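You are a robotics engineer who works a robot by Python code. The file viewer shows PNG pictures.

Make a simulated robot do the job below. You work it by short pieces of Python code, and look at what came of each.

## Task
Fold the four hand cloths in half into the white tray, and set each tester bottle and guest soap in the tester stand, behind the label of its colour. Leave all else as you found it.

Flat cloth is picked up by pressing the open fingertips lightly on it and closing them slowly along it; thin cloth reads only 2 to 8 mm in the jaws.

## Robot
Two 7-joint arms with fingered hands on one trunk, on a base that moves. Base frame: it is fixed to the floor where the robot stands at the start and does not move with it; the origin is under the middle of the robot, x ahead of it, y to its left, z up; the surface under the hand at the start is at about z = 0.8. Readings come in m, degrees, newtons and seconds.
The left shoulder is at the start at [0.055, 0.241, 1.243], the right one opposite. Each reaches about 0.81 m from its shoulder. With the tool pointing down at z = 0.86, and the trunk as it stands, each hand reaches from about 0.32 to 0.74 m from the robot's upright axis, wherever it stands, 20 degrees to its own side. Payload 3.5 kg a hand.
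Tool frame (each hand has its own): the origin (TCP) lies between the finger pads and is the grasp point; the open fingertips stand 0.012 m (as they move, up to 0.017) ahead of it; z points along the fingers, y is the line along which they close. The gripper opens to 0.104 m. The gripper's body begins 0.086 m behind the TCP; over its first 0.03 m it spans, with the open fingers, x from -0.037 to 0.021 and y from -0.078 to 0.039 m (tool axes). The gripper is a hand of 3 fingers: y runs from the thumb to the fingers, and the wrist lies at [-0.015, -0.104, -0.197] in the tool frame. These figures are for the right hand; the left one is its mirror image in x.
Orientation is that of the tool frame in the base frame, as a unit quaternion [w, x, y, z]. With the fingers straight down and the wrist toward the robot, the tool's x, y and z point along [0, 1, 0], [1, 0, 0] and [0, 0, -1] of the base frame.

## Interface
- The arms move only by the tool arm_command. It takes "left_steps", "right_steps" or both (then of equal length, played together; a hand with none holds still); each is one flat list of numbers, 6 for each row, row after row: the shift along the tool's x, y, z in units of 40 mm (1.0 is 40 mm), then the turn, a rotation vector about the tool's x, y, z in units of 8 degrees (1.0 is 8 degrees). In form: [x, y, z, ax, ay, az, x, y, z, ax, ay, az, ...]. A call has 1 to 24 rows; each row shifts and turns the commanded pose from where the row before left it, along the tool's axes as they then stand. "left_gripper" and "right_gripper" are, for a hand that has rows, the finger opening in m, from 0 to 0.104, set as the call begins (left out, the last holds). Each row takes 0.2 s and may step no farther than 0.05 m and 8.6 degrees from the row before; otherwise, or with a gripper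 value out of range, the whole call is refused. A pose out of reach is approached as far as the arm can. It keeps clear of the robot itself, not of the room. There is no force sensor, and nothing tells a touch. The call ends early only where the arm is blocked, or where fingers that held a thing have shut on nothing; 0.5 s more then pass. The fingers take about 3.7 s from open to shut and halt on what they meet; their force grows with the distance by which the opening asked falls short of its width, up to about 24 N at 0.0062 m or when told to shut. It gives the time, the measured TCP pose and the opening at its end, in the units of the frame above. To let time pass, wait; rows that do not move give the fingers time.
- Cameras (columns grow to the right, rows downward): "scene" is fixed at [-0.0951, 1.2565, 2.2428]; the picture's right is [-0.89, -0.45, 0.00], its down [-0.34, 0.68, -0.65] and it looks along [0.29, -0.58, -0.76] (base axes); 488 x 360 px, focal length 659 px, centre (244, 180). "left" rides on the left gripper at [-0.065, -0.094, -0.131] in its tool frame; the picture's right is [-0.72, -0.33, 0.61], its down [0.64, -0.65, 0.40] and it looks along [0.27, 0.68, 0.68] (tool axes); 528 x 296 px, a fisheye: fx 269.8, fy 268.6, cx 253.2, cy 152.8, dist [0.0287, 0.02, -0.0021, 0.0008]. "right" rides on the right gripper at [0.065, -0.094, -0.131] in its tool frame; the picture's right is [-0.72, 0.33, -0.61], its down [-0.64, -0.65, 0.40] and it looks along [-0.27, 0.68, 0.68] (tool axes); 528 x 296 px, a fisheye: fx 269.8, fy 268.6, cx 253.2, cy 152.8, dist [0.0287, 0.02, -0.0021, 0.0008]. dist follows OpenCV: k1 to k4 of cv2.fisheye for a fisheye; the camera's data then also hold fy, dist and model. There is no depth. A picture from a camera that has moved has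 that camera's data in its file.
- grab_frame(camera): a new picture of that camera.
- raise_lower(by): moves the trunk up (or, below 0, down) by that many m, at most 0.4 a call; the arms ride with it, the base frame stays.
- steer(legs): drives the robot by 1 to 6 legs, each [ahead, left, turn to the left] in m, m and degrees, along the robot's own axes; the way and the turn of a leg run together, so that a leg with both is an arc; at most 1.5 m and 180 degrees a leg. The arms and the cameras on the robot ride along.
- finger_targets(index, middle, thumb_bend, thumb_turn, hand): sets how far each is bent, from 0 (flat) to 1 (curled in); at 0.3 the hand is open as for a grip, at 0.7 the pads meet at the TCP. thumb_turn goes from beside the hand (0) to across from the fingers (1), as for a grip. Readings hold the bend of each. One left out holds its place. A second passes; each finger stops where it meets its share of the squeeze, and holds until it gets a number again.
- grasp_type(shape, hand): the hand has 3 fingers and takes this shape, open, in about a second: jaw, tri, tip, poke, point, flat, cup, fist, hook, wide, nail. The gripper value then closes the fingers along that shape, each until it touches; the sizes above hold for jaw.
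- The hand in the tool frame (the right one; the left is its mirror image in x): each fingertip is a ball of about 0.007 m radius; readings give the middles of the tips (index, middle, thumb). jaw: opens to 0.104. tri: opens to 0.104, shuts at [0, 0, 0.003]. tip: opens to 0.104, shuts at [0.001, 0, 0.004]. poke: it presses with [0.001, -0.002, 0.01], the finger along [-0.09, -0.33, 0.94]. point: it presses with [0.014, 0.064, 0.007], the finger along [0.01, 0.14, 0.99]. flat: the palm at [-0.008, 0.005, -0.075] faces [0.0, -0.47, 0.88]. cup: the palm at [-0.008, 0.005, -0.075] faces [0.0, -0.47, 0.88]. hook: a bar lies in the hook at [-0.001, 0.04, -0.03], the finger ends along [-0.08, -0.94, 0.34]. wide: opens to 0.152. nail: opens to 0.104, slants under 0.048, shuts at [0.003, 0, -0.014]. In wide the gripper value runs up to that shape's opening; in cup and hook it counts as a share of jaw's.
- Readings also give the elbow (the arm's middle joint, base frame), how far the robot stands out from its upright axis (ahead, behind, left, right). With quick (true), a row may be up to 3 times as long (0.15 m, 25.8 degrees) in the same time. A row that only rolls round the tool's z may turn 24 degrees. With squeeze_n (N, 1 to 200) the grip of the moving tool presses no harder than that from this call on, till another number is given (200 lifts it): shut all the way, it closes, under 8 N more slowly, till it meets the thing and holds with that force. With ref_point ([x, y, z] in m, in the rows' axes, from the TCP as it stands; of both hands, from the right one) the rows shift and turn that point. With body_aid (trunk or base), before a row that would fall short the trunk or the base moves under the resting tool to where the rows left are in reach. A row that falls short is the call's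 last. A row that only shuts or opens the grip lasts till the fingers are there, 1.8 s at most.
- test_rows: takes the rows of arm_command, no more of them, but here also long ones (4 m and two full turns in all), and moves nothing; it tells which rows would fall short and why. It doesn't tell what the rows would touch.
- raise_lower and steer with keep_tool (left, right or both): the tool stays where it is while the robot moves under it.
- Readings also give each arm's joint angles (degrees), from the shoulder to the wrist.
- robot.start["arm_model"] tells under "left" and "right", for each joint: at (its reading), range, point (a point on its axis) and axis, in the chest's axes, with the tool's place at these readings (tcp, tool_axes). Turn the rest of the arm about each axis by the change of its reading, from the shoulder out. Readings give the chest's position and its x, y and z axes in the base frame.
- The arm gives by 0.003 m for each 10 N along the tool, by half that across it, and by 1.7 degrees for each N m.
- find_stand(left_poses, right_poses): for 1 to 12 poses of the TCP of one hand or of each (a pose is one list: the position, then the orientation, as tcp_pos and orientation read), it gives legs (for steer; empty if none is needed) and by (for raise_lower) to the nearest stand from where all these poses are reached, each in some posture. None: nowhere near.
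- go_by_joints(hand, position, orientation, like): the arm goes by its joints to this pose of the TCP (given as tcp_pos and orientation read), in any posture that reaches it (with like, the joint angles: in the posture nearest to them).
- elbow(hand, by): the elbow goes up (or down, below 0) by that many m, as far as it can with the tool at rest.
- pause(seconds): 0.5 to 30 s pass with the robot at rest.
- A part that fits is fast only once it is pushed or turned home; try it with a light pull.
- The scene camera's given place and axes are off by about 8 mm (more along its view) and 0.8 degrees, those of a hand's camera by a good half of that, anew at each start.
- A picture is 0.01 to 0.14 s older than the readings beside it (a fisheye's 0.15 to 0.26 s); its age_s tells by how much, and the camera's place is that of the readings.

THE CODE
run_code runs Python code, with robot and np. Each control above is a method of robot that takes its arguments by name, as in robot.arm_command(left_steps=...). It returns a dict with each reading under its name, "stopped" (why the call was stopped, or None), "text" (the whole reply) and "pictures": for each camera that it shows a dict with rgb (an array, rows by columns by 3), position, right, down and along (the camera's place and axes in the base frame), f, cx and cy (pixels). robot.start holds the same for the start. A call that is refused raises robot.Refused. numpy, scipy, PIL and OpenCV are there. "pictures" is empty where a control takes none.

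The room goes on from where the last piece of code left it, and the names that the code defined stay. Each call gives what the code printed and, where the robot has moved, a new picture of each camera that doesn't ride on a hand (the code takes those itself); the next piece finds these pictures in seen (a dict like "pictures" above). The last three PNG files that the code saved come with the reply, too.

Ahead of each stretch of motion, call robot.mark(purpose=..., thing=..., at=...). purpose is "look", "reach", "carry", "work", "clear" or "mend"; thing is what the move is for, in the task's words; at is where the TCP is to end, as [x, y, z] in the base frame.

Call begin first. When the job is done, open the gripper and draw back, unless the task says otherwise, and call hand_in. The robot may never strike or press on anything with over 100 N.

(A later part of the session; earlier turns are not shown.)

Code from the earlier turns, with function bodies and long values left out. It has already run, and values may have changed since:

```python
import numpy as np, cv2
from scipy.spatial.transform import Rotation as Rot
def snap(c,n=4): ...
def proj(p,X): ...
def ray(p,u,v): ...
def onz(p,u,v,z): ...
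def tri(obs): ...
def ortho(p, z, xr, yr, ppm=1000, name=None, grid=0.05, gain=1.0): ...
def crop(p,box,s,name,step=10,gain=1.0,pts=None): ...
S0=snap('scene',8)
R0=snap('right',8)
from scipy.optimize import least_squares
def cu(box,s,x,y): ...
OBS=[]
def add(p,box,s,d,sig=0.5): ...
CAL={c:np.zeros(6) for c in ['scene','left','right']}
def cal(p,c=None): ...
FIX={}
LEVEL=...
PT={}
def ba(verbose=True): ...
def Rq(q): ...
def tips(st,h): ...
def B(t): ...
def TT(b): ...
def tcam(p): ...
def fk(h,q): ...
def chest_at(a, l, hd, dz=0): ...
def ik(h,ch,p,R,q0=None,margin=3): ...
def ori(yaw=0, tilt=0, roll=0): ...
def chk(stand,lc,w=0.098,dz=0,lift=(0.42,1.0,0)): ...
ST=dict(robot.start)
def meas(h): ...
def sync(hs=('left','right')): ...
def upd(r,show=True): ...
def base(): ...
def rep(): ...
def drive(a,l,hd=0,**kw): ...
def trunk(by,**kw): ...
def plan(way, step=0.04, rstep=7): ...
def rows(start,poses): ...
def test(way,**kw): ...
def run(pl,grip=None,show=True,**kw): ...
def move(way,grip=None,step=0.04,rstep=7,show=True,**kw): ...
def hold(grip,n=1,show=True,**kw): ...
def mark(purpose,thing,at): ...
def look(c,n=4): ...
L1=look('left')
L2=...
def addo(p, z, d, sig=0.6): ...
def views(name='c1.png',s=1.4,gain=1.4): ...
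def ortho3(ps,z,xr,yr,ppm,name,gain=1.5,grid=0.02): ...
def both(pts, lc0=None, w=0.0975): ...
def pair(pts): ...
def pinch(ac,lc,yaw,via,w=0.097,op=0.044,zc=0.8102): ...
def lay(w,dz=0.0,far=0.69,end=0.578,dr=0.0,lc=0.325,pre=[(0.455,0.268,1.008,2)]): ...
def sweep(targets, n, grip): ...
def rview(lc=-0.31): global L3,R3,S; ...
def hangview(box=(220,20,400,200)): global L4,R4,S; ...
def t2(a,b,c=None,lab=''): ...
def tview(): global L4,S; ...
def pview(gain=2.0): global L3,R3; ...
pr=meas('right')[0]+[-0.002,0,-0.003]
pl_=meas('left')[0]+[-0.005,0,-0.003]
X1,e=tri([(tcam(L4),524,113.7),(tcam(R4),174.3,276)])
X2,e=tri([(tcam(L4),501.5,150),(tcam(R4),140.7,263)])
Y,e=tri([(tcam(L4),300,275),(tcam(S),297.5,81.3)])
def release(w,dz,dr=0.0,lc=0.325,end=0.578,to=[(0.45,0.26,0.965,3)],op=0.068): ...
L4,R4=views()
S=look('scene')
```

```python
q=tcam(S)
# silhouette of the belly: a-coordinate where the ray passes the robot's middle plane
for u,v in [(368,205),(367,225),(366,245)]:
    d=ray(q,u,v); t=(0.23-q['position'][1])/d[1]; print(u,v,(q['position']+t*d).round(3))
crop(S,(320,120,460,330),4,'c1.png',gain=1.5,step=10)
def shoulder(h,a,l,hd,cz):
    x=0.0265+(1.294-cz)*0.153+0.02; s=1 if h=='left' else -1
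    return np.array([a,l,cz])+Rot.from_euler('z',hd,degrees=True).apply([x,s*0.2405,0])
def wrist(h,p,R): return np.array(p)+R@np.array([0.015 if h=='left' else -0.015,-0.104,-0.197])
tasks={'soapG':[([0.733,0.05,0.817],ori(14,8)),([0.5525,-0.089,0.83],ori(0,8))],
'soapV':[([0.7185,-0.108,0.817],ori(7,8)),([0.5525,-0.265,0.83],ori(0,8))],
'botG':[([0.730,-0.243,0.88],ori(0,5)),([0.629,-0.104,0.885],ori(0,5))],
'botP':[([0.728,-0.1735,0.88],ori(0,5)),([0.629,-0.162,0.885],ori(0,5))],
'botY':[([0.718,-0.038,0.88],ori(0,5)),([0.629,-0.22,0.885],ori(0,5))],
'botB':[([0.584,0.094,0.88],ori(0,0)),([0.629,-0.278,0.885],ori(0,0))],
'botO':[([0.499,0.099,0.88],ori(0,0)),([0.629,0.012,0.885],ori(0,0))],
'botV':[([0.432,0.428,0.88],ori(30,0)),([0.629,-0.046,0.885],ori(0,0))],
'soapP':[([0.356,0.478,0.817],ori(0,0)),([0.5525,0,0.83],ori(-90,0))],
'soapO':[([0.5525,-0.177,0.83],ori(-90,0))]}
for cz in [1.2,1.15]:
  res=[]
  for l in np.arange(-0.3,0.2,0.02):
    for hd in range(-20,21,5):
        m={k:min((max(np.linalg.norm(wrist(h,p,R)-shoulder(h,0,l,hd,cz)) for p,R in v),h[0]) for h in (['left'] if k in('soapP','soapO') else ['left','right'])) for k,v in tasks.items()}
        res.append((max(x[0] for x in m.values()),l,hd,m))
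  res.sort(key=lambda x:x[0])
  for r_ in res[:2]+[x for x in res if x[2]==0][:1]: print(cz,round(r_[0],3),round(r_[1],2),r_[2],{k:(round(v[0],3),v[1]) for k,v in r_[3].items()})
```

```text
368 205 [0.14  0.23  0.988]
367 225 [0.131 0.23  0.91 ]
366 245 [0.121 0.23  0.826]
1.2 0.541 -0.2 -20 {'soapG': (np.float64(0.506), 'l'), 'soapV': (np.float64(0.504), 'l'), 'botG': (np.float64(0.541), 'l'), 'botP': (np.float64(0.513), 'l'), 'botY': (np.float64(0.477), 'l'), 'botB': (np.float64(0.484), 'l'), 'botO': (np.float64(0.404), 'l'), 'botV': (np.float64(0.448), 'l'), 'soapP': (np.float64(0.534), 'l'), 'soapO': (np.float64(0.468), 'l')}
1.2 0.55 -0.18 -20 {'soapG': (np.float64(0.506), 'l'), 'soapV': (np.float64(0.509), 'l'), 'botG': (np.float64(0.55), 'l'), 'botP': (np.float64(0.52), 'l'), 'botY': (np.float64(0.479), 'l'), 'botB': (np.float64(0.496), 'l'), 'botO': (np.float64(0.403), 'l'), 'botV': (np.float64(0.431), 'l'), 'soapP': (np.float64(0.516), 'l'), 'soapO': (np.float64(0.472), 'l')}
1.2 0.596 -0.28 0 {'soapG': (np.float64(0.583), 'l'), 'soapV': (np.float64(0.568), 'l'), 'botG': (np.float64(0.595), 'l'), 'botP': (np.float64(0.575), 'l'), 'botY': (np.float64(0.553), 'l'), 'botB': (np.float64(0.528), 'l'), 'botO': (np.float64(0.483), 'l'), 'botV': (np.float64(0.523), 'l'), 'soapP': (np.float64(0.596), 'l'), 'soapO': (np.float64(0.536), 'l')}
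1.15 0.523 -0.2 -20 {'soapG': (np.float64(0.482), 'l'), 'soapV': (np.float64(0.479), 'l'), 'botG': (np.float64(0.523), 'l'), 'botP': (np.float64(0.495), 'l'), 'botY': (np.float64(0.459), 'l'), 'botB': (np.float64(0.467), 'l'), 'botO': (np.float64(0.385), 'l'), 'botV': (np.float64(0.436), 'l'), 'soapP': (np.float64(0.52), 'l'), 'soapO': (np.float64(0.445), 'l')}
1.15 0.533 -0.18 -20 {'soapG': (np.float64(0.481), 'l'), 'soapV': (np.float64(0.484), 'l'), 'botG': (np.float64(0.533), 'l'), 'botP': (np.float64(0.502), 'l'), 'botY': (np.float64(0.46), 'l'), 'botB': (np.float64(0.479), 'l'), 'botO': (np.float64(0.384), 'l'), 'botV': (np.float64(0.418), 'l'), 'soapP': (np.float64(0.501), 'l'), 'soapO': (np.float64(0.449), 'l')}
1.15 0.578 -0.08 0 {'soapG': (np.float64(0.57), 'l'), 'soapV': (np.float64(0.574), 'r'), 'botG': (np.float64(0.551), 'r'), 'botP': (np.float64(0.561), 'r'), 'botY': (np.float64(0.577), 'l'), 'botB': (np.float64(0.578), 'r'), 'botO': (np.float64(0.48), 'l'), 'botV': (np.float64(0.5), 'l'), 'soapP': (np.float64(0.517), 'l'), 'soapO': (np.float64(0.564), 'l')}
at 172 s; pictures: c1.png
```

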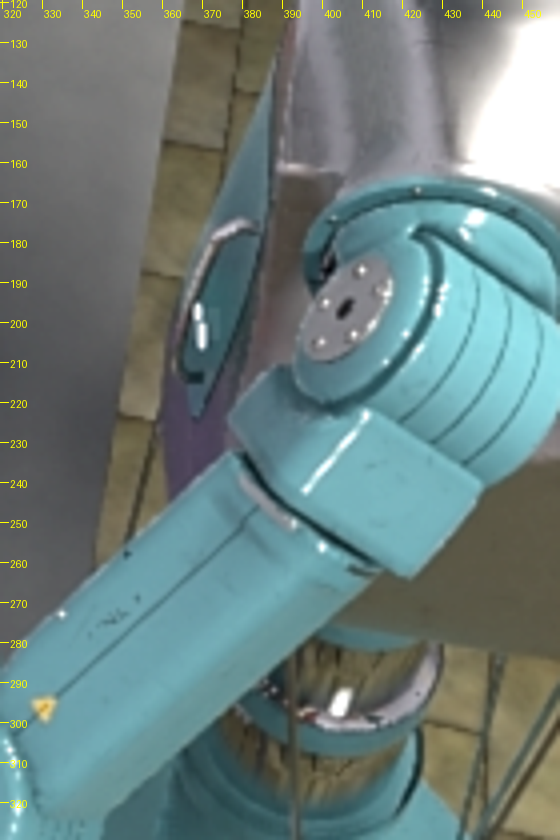

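```python
for cz in [1.245]:
  res=[]
  for l in np.arange(-0.34,0.0,0.02):
    for hd in range(-30,-14,5):
        m={k:max(np.linalg.norm(wrist('left',p,R)-shoulder('left',-0.005,l,hd,cz)) for p,R in v) for k,v in tasks.items()}
        res.append((max(m.values()),l,hd,m))
  res.sort(key=lambda x:x[0])
  for hd in range(-30,-14,5):
    r_=[x for x in res if x[2]==hd][0]; print(cz,round(r_[0],3),round(r_[1],2),r_[2],{k:round(float(v),3) for k,v in r_[3].items()})
ch=chest_at(-0.005,-0.2,-24,0)
for k,v in tasks.items():
    q=None
    for p,R in v:
        q,e=ik('left',ch,p,R,q); print(k,q.round(0),round(e,4))
way={'left':[([0.36,0.41,0.955],ori(-40)),([0.285,0.448,0.885],ori(-88)),([0.275,0.45,0.818],ori(-91)),([0.29,0.44,0.90],ori(-91)),([0.40,0.42,0.975],ori(-70))]}
r=test(way)
```

```text
1.245 0.542 -0.16 -30 {'soapG': 0.506, 'soapV': 0.509, 'botG': 0.542, 'botP': 0.512, 'botY': 0.472, 'botB': 0.489, 'botO': 0.398, 'botV': 0.44, 'soapP': 0.533, 'soapO': 0.47}
1.245 0.553 -0.18 -25 {'soapG': 0.52, 'soapV': 0.521, 'botG': 0.553, 'botP': 0.524, 'botY': 0.487, 'botB': 0.498, 'botO': 0.413, 'botV': 0.451, 'soapP': 0.541, 'soapO': 0.483}
1.245 0.565 -0.2 -20 {'soapG': 0.536, 'soapV': 0.534, 'botG': 0.565, 'botP': 0.537, 'botY': 0.503, 'botB': 0.507, 'botO': 0.43, 'botV': 0.465, 'soapP': 0.552, 'soapO': 0.497}
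1.245 0.577 -0.22 -15 {'soapG': 0.553, 'soapV': 0.549, 'botG': 0.577, 'botP': 0.551, 'botY': 0.52, 'botB': 0.517, 'botO': 0.447, 'botV': 0.481, 'soapP': 0.564, 'soapO': 0.512}
soapG [ 31.  34.  -8.  64.   7. -51.  40.] 0.0001
soapG [  4.  29. -13. 113.  -4. -71.  48.] 0.0001
soapV [ 37.  22. -19.  66.  -3. -57.  47.] 0.0
soapV [ 24.   8. -31.  93. -20. -79.  55.] 0.0
botG [ 56.  11. -30.  52.   1. -63.  45.] 0.0
botG [ 25.  34. -19. 101.   9. -78.  46.] 0.0001
botP [ 48.  20. -25.  65.   6. -66.  40.] 0.0001
botP [ 31.  26. -24.  97.   3. -80.  47.] 0.0001
botY [ 35.  36. -15.  78.  18. -64.  32.] 0.0
botY [ 36.  17. -27.  90.  -3. -82.  49.] 0.0
botB [ -9.  53.  13. 107.  35. -64.  34.] 0.0001
botB [ 46.  11. -34.  77.   1. -83.  52.] 0.0
botO [-30.  47.  27. 124.  31. -65.  36.] 0.0001
botO [ 16.  49.  -8. 100.  28. -71.  39.] 0.0
botV [-43.  40.  64.  85.  55. -53.   8.] 0.0001
botV [ 23.  41. -14. 100.  21. -77.  41.] 0.0
soapP [-40.  45.  63.  46.  99. -57. -69.] 0.0001
soapP [ 19.  52. -11.  77.  88. -74. -75.] 0.0001
soapO [ 34.  36. -28.  80.  73. -70. -55.] 0.0
22 rows: every row is in reach
left fingertips at the last pose, as now bent (base frame): [[0.307, 0.464, 0.971], [0.321, 0.473, 0.971], [0.264, 0.539, 0.972]]
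at 172 s; pictures: scene
```

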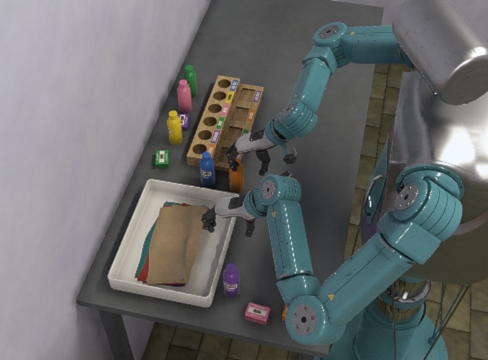

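```python
ortho3([L1,S0],0.8222,(0.24,0.40),(0.40,0.52),5500,'o_l.png',gain=1.3,grid=0.01)
```

```text
at 172 s; pictures: o_l.png
```

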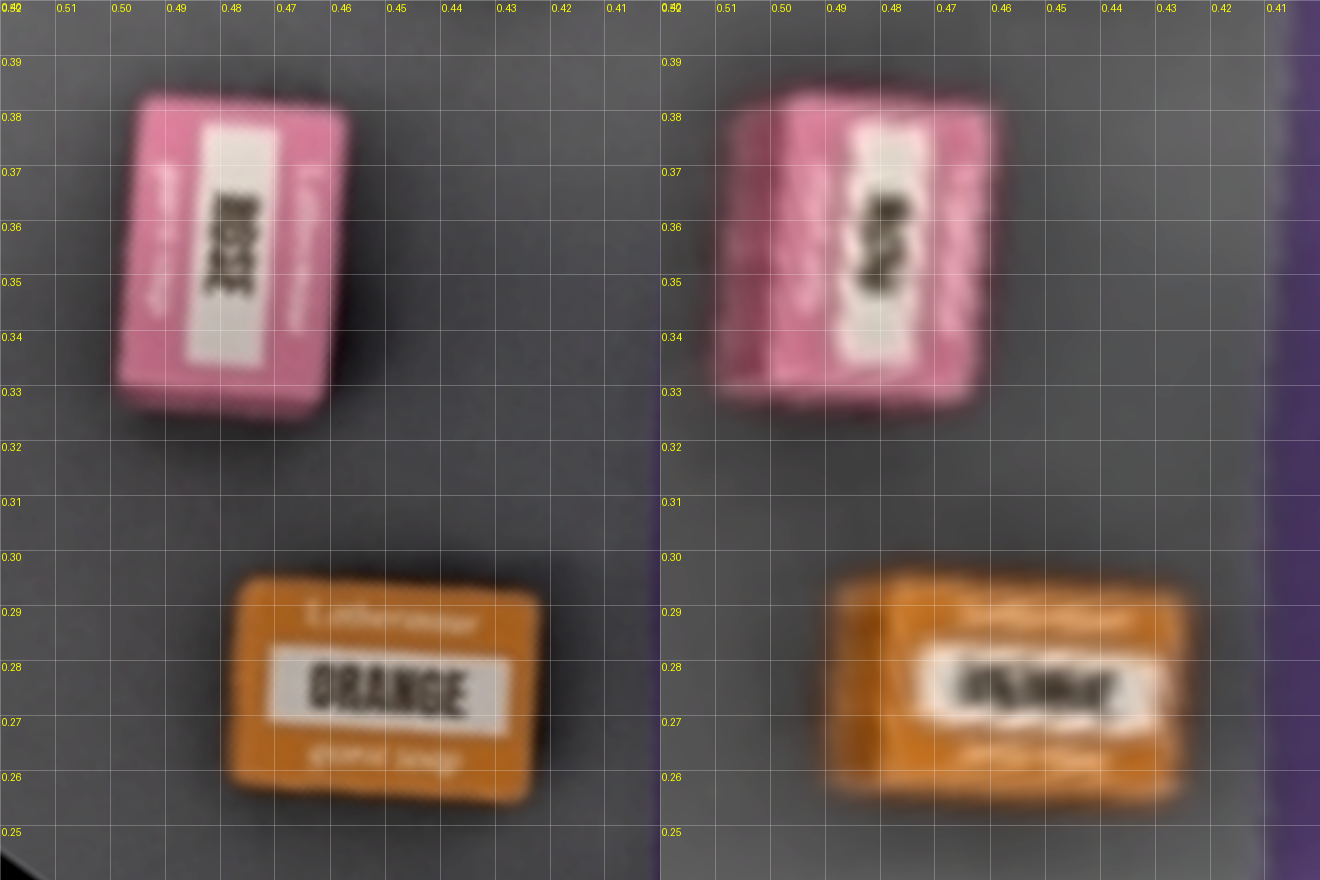

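```python
mark('reach','orange guest soap',[0.2735,0.4497,0.818])
way={'left':[([0.37,0.405,0.958],ori(-42)),([0.285,0.446,0.895],ori(-90)),([0.2735,0.4497,0.852],ori(-93.5),0.025)]}
r=test(way); assert 'short' not in r['text']
move(way)
L5=look('left',6)
crop(L5,(130,100,400,296),4,'c1.png',gain=1.5,step=20)
ortho3([L5],0.8222,(0.24,0.40),(0.40,0.52),5500,'o_l.png',gain=1.5,grid=0.01)
```

```text
16 rows: every row is in reach
left fingertips at the last pose, as now bent (base frame): [[0.16, 0.458, 0.848], [0.177, 0.461, 0.848], [0.15, 0.545, 0.849]]
t 176.1 base [ 0.006  0.23  -0.938] chest z 1.295
  left [0.2737 0.4495 0.8518] err mm [ 0.2 -0.2 -0.2] deg [-0.  -0.1  0.1] w 0.0705 q [28.2, 68.1, -65.9, 116.2, 87.1, -43.2, -62.5]
  right [0.4499 0.1617 0.9647] err mm [-0.1 -1.3 -0.3] deg [ 0.2 -0.  -0. ] w 0.0524 q [66.2, 27.0, -87.6, 114.9, 23.4, -88.1, 86.5]
at 176 s; pictures: scene, c1.png, o_l.png
```

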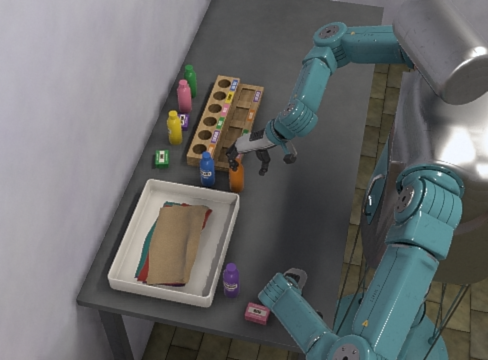

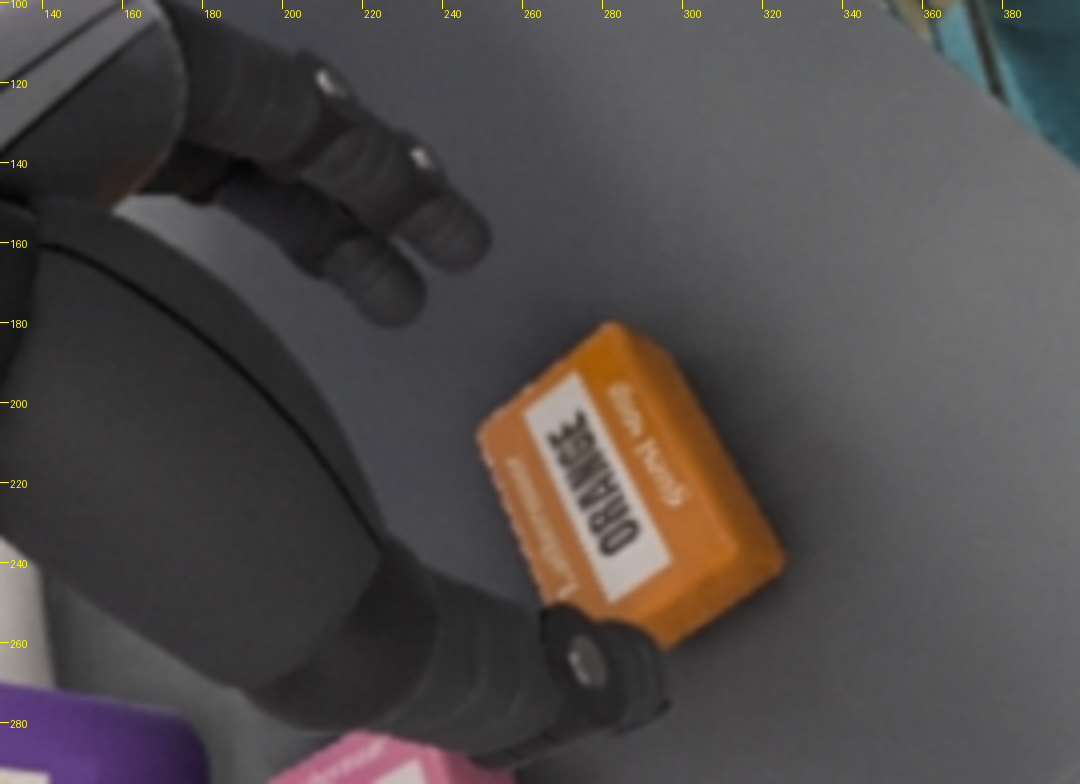

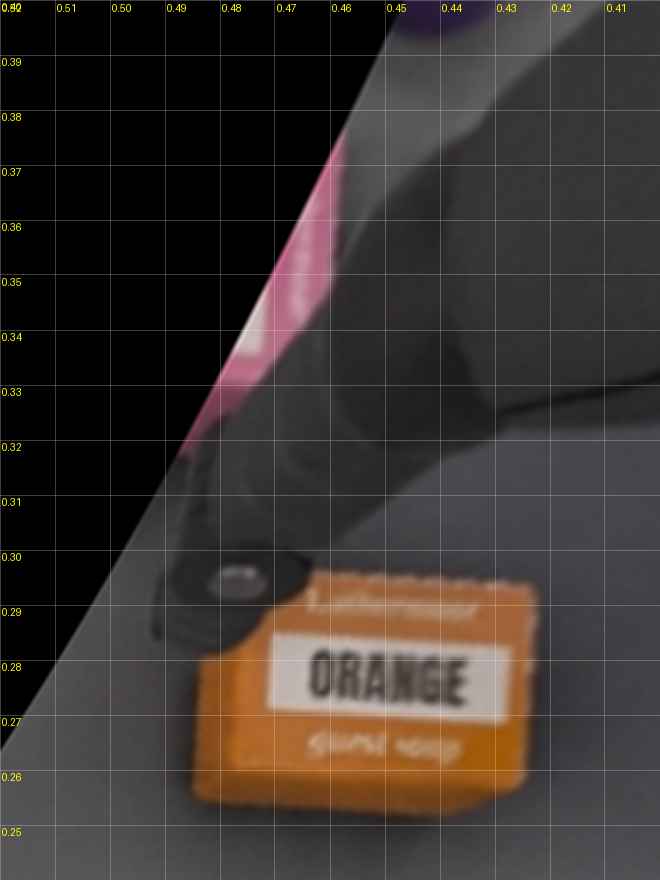

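```python
OBS[:]=[o for o in OBS if not (o[0] is L2 and o[1]=='purTR')]
def o2t(x,y,xr,yr,ppm,x0=0): return (xr[1]-y/ppm, yr[1]-(x-x0)/ppm)
def addpx(p,z,xr,yr,ppm,d,x0=0,sig=0.4): addo(p,z,{k:o2t(x,y,xr,yr,ppm,x0) for k,(x,y) in d.items()},sig)
addpx(L5,0.8222,(0.24,0.40),(0.40,0.52),5500,dict(oTL=(273,633),oTR=(510,647),oBL=(268,708),oBR=(507,723)))
addpx(L1,0.8222,(0.24,0.40),(0.40,0.52),5500,dict(oTL=(271,645),oTR=(511,659),oBL=(268,720),oBR=(507,736)))
LEVEL[-1]+=['oTL','oTR','oBL','oBR']
T5=tips(ST,'left'); FIX['Li5']=T5[0]; FIX['Lm5']=T5[1]
add(L5,(130,100),4,dict(Li5=(455,236),Lm5=(390,291)),1.0)
ABSZ={'tealTL':(0.8005,0.001),'soapO':(0.8222,0.001)}
src_ba=True
def ba(verbose=True):
    names=sorted({o[1] for o in OBS if o[1] not in FIX})
    X0=[]
    for n in names:
        ob=[(cal(o[0]),*o[2]) for o in OBS if o[1]==n]
        X0.append(PT[n] if n in PT else (tri(ob)[0] if len(ob)>1 else onz(*ob[0],0.83)))
    cams=['scene','left','right']
    pics={id(o[0]):o[0] for o in OBS}
    def f(v):
        C={c:v[6*i:6*i+6] for i,c in enumerate(cams)}
        X=dict(zip(names,v[18:].reshape(-1,3))); X.update(FIX)
        cp={k:cal(p,C[p['cam']]) for k,p in pics.items()}
        r=[(proj(cp[id(p)],X[k])-np.array(uv))/sig for p,k,uv,sig in OBS]
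        for c in cams:
            k=1 if c=='scene' else 0.7
            r.append(C[c][:3]/(np.array([0.005,0.005,0.008])*k)); r.append(C[c][3:]/np.radians(0.5*k))
        for g in LEVEL:
            z=np.array([X[n][2] for n in g if n in X]); r.append((z-z.mean())/0.0005)
        r.append(np.array([(X[n][2]-z)/s for n,(z,s) in ABSZ.items()]))
        r.append(np.array([(X[n][2]-0.85)/0.3 for n in names]))
        return np.concatenate(r)
    v0=np.concatenate([CAL[c] for c in cams]+X0)
    s=least_squares(f,v0,x_scale=0.01,loss='soft_l1',f_scale=2)
    for i,c in enumerate(cams): CAL[c]=s.x[6*i:6*i+6]
    for n,X in zip(names,s.x[18:].reshape(-1,3)):
        PT[n]=X
        if verbose is True or (verbose and n in verbose): print(n,TT(X).round(4))
    r=s.fun[:2*len(OBS)].reshape(-1,2)
    print('rms',np.sqrt((r**2).mean()), [(o[0]['cam'],o[1],x.round(1)) for o,x in zip(OBS,r) if np.abs(x).max()>2])
    for c in cams: print(c,(CAL[c][:3]*1000).round(1),np.degrees(CAL[c][3:]).round(2))
ba(['soapO','oTL','oTR','oBL','oBR','h1','h6','tealTL','lsO','capO','soapG'])
print(TT(np.mean([PT[k] for k in ['oTL','oTR','oBL','oBR']],0)))
```

```text
capO [0.4991 0.0992 0.9142]
h1 [0.63   0.0116 0.839 ]
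h6 [ 0.6305 -0.2781  0.8391]
lsO [ 0.5213 -0.1775  0.8189]
oBL [0.2708 0.4716 0.8221]
oBR [0.268  0.4284 0.8222]
oTL [0.2842 0.4708 0.8222]
oTR [0.2818 0.4277 0.8221]
soapG [0.7335 0.0498 0.8221]
soapO [0.2761 0.45   0.8222]
tealTL [0.4633 0.0993 0.8001]
rms 0.4008202768521773 []
scene [-0.5  7.5  3.9] [-0.1  -0.14 -0.12]
left [ 3.5 -1.   2.4] [-0.04 -0.18  0.35]
right [5.4 1.3 3.6] [ 0.12  0.38 -0.07]
[0.27621688 0.44962055 0.82216013]
at 176 s; pictures: none, as the robot has not moved
```

```python
move({'left':[([0.2752,0.4496,0.8175],ori(-93.5),0.013)]},show=False)
hold({'left':0},n=1,squeeze_n=8)
print(ST['left_fingertips'],ST['left_bend'])
mark('carry','orange guest soap',[0.5515,-0.177,0.828])
way={'left':[([0.277,0.448,0.85],ori(-93.5),0.016),([0.33,0.43,0.94],ori(-85),0.035),([0.41,0.44,0.975],ori(-66))]}
r=test(way); assert 'short' not in r['text']
move(way)
print(ST['left_fingertips'],ST['left_bend'])
L6=look('left',6)
crop(L6,(130,100,400,296),4,'c1.png',gain=1.5,step=20)
```

```text
t 178.7 base [ 0.006  0.23  -0.938] chest z 1.2942
  left [0.2757 0.4492 0.8178] err mm [ 0.5 -0.4  0.3] deg [-0.  -0.1  0.1] w 0.0496 q [28.5, 64.6, -69.5, 110.0, 87.7, -40.5, -66.7]
  right [0.45   0.1618 0.9647] err mm [-0.  -1.2 -0.3] deg [ 0.2 -0.  -0. ] w 0.0524 q [66.3, 27.0, -87.5, 115.0, 23.5, -88.2, 86.5]
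[[-0.0057, 0.033, 0.0043], [0.0111, 0.032, 0.0034], [0.0002, -0.0328, 0.0032]] [0.51, 0.51, 0.51, 1.0]
10 rows: every row is in reach
left fingertips at the last pose, as now bent (base frame): [[0.308, 0.496, 0.971], [0.321, 0.506, 0.972], [0.273, 0.551, 0.972]]
t 181.5 base [ 0.006  0.23  -0.938] chest z 1.2942
  left [0.411  0.439  0.9755] err mm [ 1.  -1.   0.5] deg [-0.1 -0.   0.1] w 0.0492 q [46.4, 64.0, -56.5, 115.4, 82.3, -53.9, -23.8]
  right [0.45   0.1618 0.9647] err mm [ 0.  -1.2 -0.3] deg [ 0.2 -0.  -0. ] w 0.0524 q [66.3, 27.0, -87.5, 115.0, 23.5, -88.2, 86.5]
[[-0.0063, 0.0312, 0.0038], [0.0111, 0.032, 0.0034], [0.0002, -0.0328, 0.0032]] [0.51, 0.51, 0.51, 1.0]
at 182 s; pictures: scene, c1.png
```

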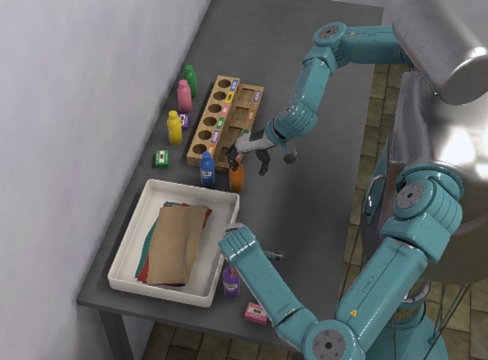

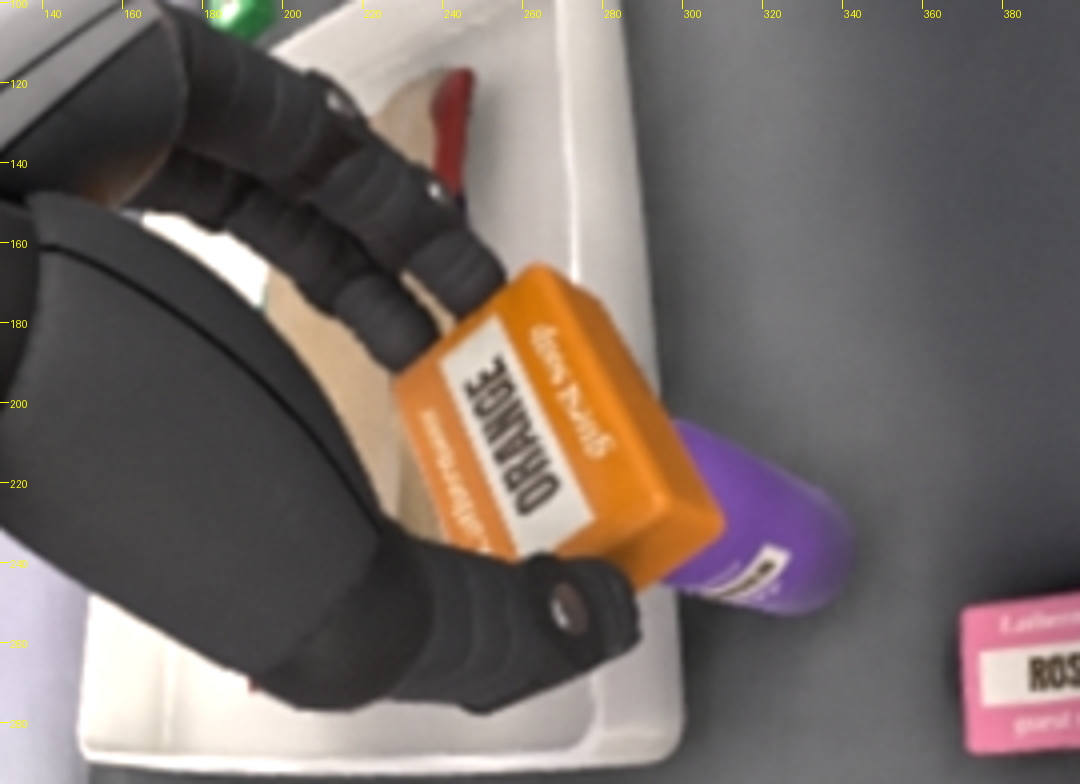

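```python
def drive2(pts):
    a0,l0,h0=base(); legs=[]
    for a,l,hd in pts:
        th=np.radians(hd-h0)
        d=Rot.from_euler('z',-np.radians(h0)-th/2).apply([a-a0,l-l0,0])/np.sinc(th/2/np.pi)
        legs.append([float(d[0]),float(d[1]),float(np.degrees(th))]); a0,l0,h0=a,l,hd
    r=robot.steer(legs=legs); upd(r,False); sync(); rep(); return r
drive2([(-0.006,0.025,-13),(-0.008,-0.18,-26)])
S=look('scene'); L6=look('left',6); R6=look('right',6)
crop(S,(300,30,480,250),4,'c2.png',gain=1.5,step=10)
crop(L6,(0,0,528,296),2.6,'c1.png',gain=1.4,step=20)
crop(R6,(0,0,528,296),2.6,'c3.png',gain=1.4,step=20)
```

```text
t 184.7 base [-1.4000e-02 -1.8300e-01 -2.6538e+01] chest z 1.2942
  left [ 0.4445 -0.1658  0.9753] err mm [0. 0. 0.] deg [0. 0. 0.] w 0.049 q [46.3, 64.1, -56.5, 115.5, 82.4, -53.8, -23.9]
  right [ 0.3615 -0.4338  0.9645] err mm [0. 0. 0.] deg [0. 0. 0.] w 0.0524 q [66.3, 27.0, -87.5, 115.0, 23.5, -88.2, 86.5]
at 185 s; pictures: scene, c2.png, c1.png, c3.png
```

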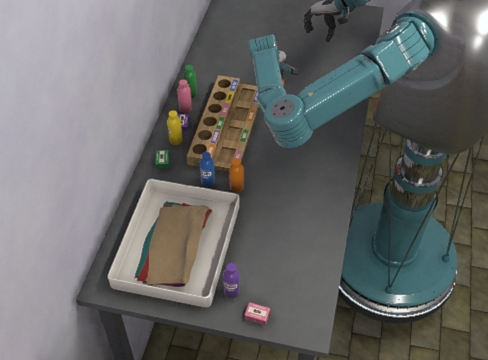

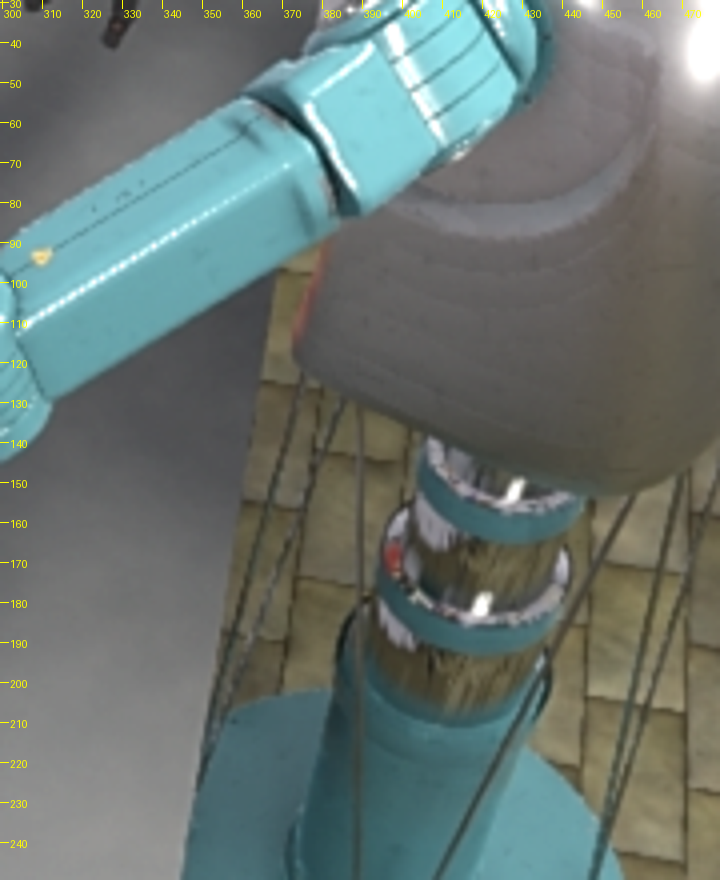

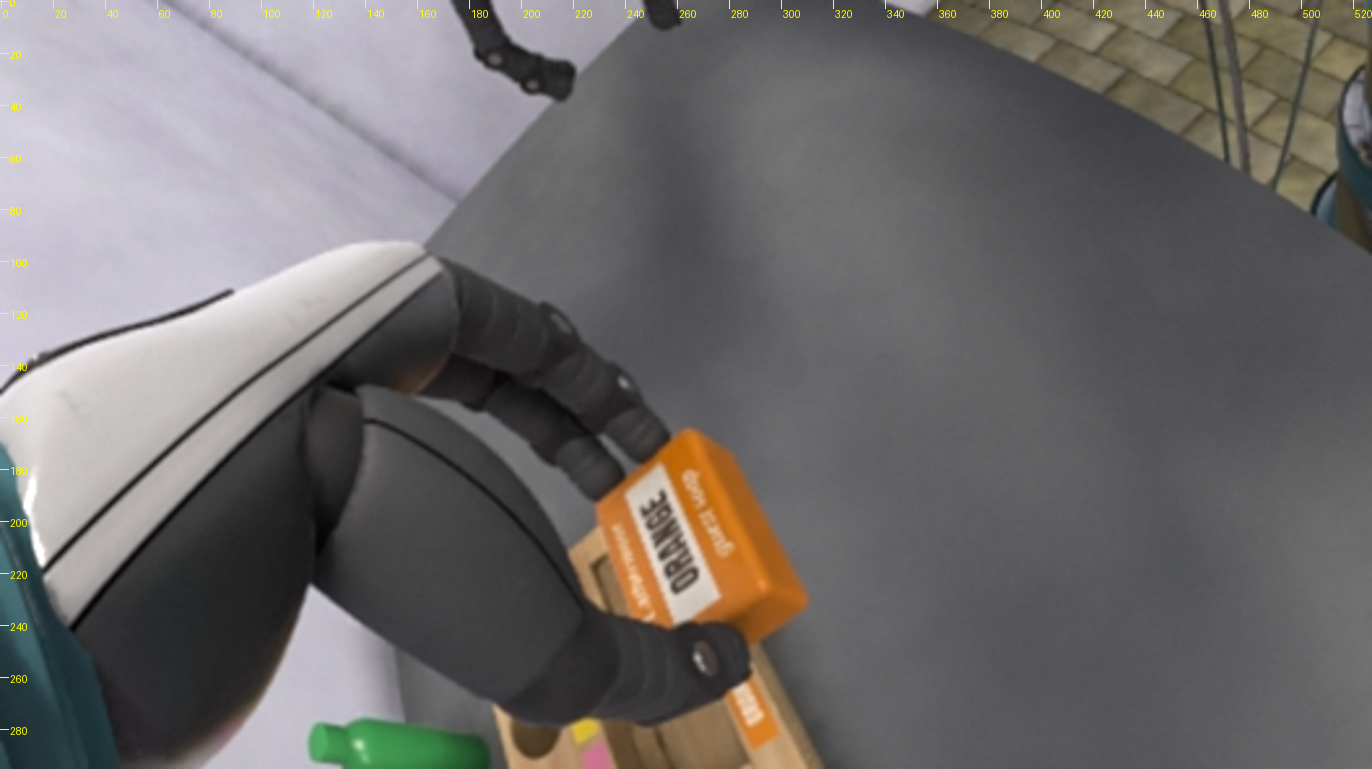

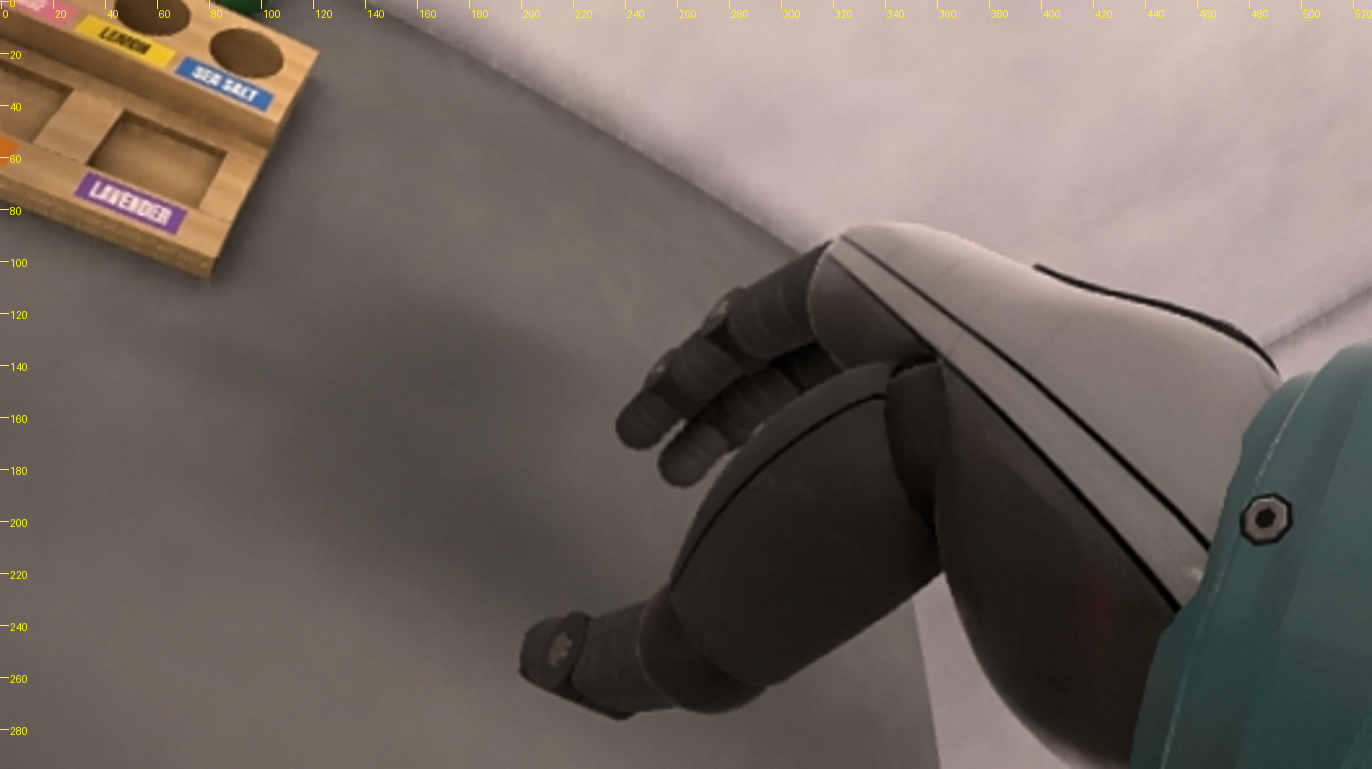

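```python
def toolcam(p,h):
    q=tcam(p); P_,R=meas(h); q['position']=R.T@(q['position']-P_)
    for k in ['right','down','along']: q[k]=R.T@q[k]
    return q
def handframe(p,h):
    # camera in axes (ahead=tool y, left=tool x, up=-tool z), origin at the TCP
    q=toolcam(p,h)
    for k in ['position','right','down','along']: v=q[k]; q[k]=np.array([v[1],v[0],-v[2]])
    return q
ortho(handframe(L6,'left'),0.0044,(-0.04,0.04),(-0.04,0.04),8000,'c1.png',grid=0.01,gain=1.3)
ortho3([R0],0.819,(0.50,0.60),(-0.31,0.05),3900,'o_l.png',gain=1.4,grid=0.01)
ortho3([R6],0.819,(0.50,0.60),(-0.33,-0.17),6000,'o_r.png',gain=1.4,grid=0.01)
```

```text
at 185 s; pictures: c1.png, o_l.png, o_r.png
```

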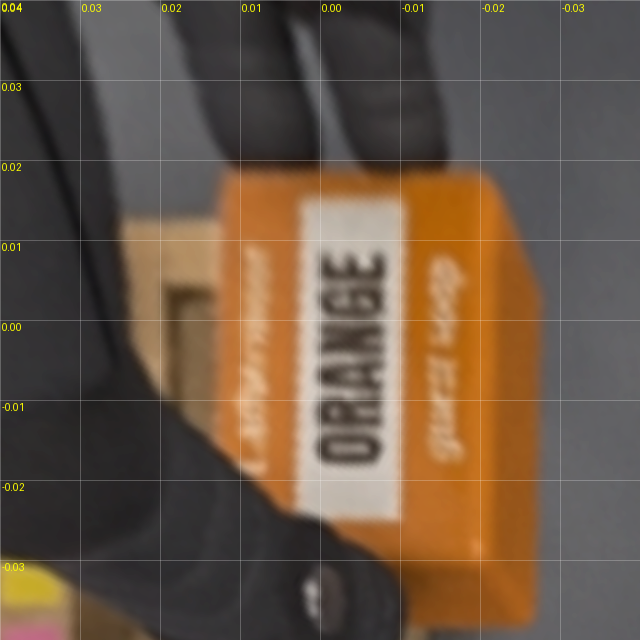

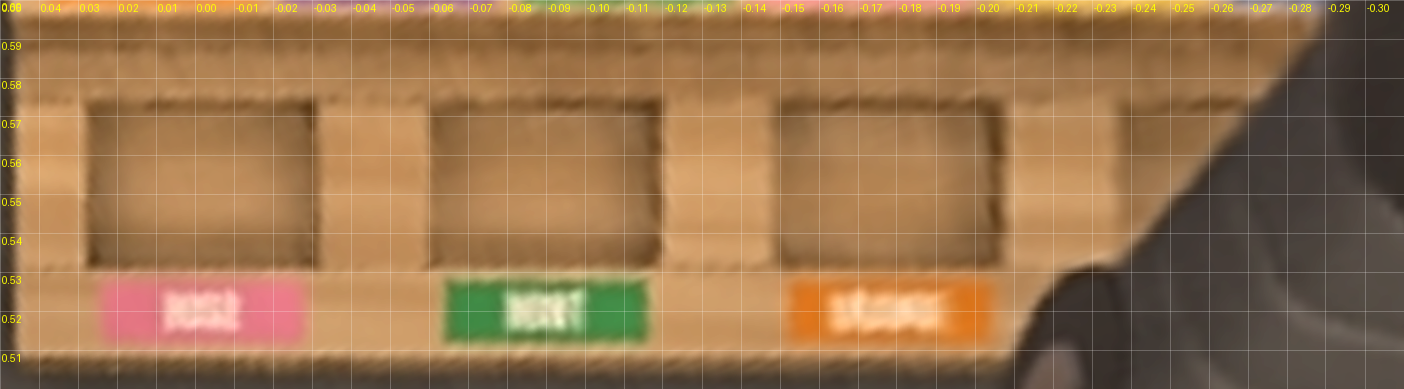

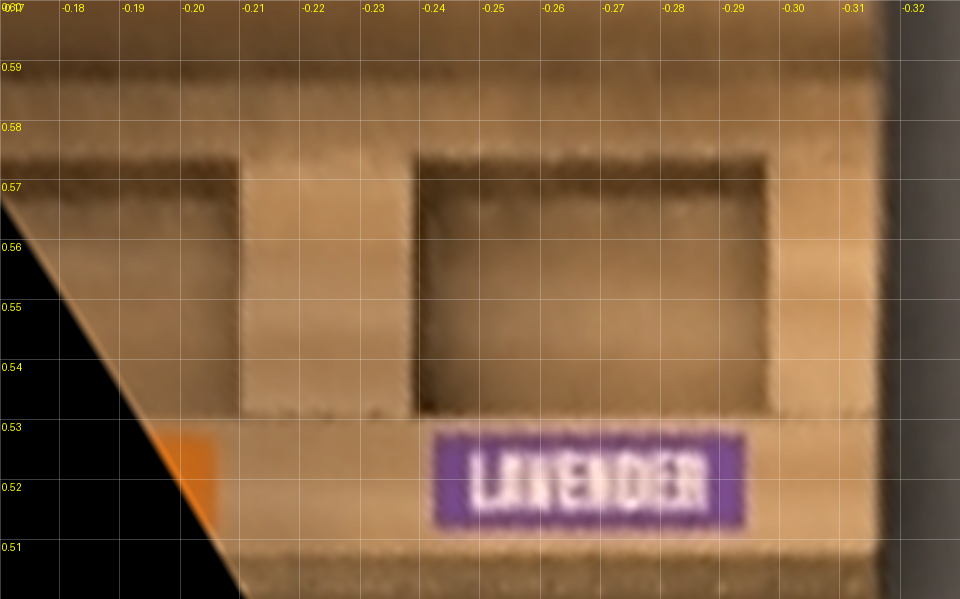

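```python
crop(L6,(215,150,325,260),9,'c1.png',gain=1.4,step=10)
```

```text
at 185 s; pictures: c1.png
```

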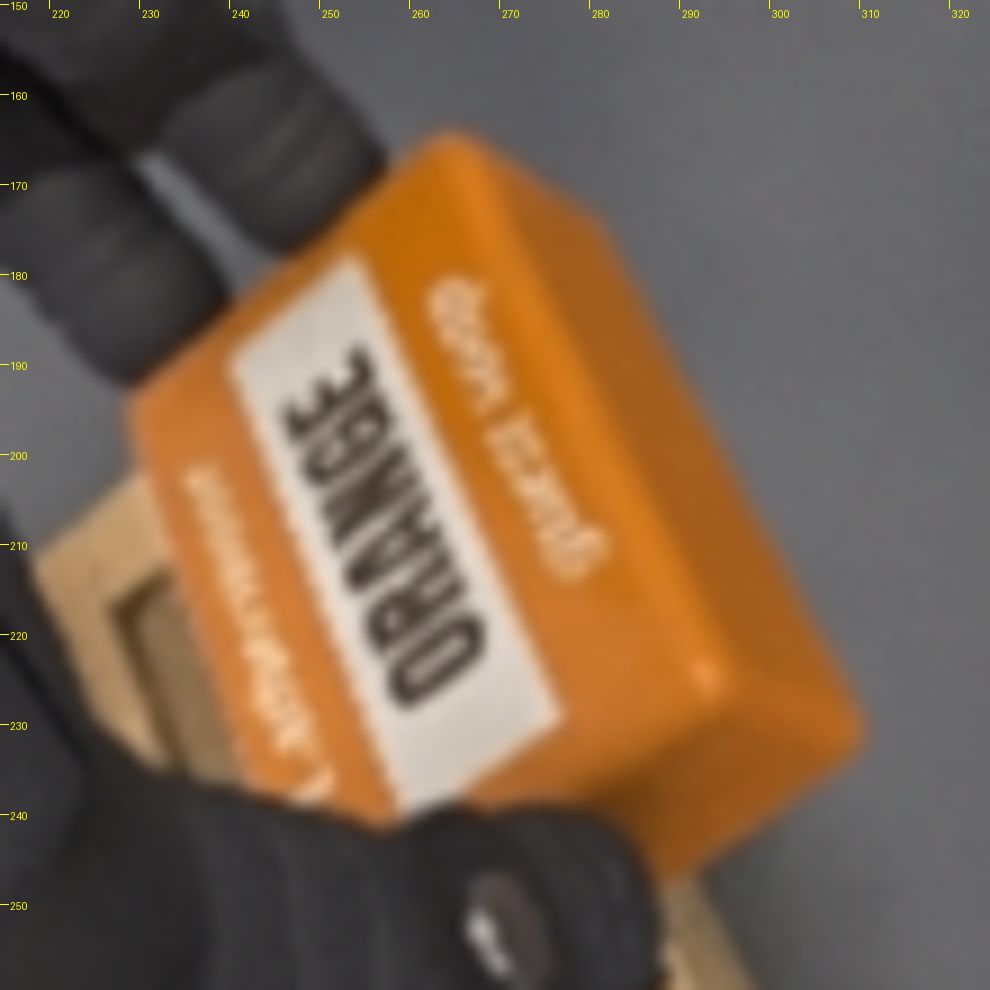

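```python
def fitsoap(q,obs,x0,prior=None):
    # soap axes: 0 = long, 1 = short, 2 = up; origin at the middle of its top
    def f(v):
        R=Rot.from_rotvec(v[3:]).as_matrix()
        r=[(proj(q,v[:3]+R@np.array(X))-np.array(uv))/s for X,uv,s in obs]
        r.append((v[3:]-x0[3:])/np.radians(8))
        return np.concatenate(r)
    s=least_squares(f,np.array(x0,float),x_scale=0.01); return s.x,s.fun
c=lambda x,y: cu((215,150),9,x,y)
q=handframe(L6,'left')
obs=[([0.0216,-0.0067,0],c(353,255),0.3),([0.0216,0.0067,0],c(227,361),0.3),([-0.0216,-0.0067,0],c(565,716),0.3),
     ([0.0262,-0.0182,-0.021],c(600,215),0.8),([-0.0262,-0.0182,-0.021],c(866,738),0.8),([0.0262,-0.0182,-0.001],c(455,130),0.8),([0.0262,0.0182,-0.001],c(123,403),0.8)]
v,res=fitsoap(q,obs,[0,0,0.0044,0,0,0]); print(v[:3].round(4),np.degrees(v[3:]).round(1),res.round(1))
print(q['position'])
crop(q,(200,130,325,280),6,'c1.png',gain=1.4,step=10,pts=[[t[1],t[0],-t[2]] for t in ST['left_fingertips']]+[[a,b,0.0044+dz] for a in(-0.027,0.027) for b in (-0.018,0.02) for dz in (0,-0.022)])
```

```text
[ 0.0016  0.0008 -0.0048] [ 0.9  0.5 -0.1] [ 0.1  0.3  0.7 -0.6 -0.3  0.2 -1.2  0.8  1.  -0.1 -0.6 -0.4 -0.4  0.2
  0.1  0.1 -0. ]
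[-0.0923563  -0.06714354  0.12728919]
at 185 s; pictures: c1.png
```

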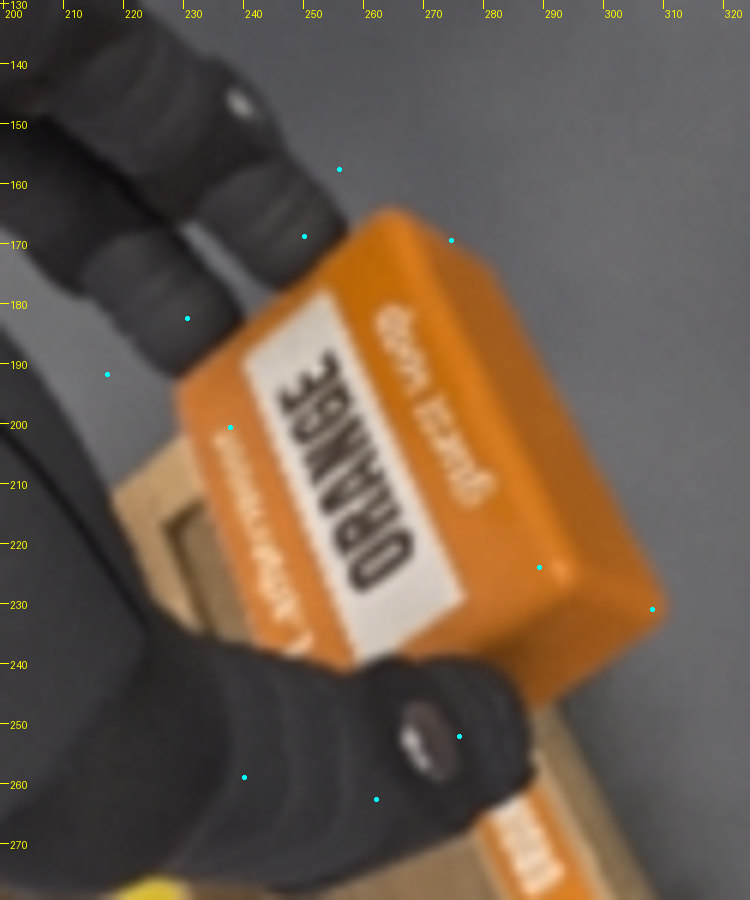

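```python
way={'left':[([0.525,-0.175,0.915],ori(-90.5)),([0.5517,-0.1775,0.856],ori(-90),0.025)]}
r=test(way); assert 'short' not in r['text']
move(way)
L7=look('left',6)
crop(L7,(150,100,400,296),4.5,'c1.png',gain=1.4,step=20)
ortho3([L7],0.819,(0.49,0.61),(-0.31,-0.13),6000,'o_r.png',gain=1.4,grid=0.01)
```

```text
6 rows: every row is in reach
left fingertips at the last pose, as now bent (base frame): [[0.578, -0.072, 0.852], [0.596, -0.069, 0.852], [0.57, -0.009, 0.853]]
t 186.4 base [-1.5000e-02 -1.8300e-01 -2.6538e+01] chest z 1.2942
  left [ 0.5512 -0.1779  0.8553] err mm [-0.5 -0.4 -0.7] deg [-0.1 -0.1  0.1] w 0.049 q [45.8, 43.7, -56.4, 71.9, 90.4, -52.0, -55.9]
  right [ 0.3617 -0.4338  0.9648] err mm [ 0.2 -0.   0.3] deg [0. 0. 0.] w 0.0524 q [66.3, 27.0, -87.5, 115.0, 23.5, -88.2, 86.5]
at 186 s; pictures: scene, c1.png, o_r.png
```

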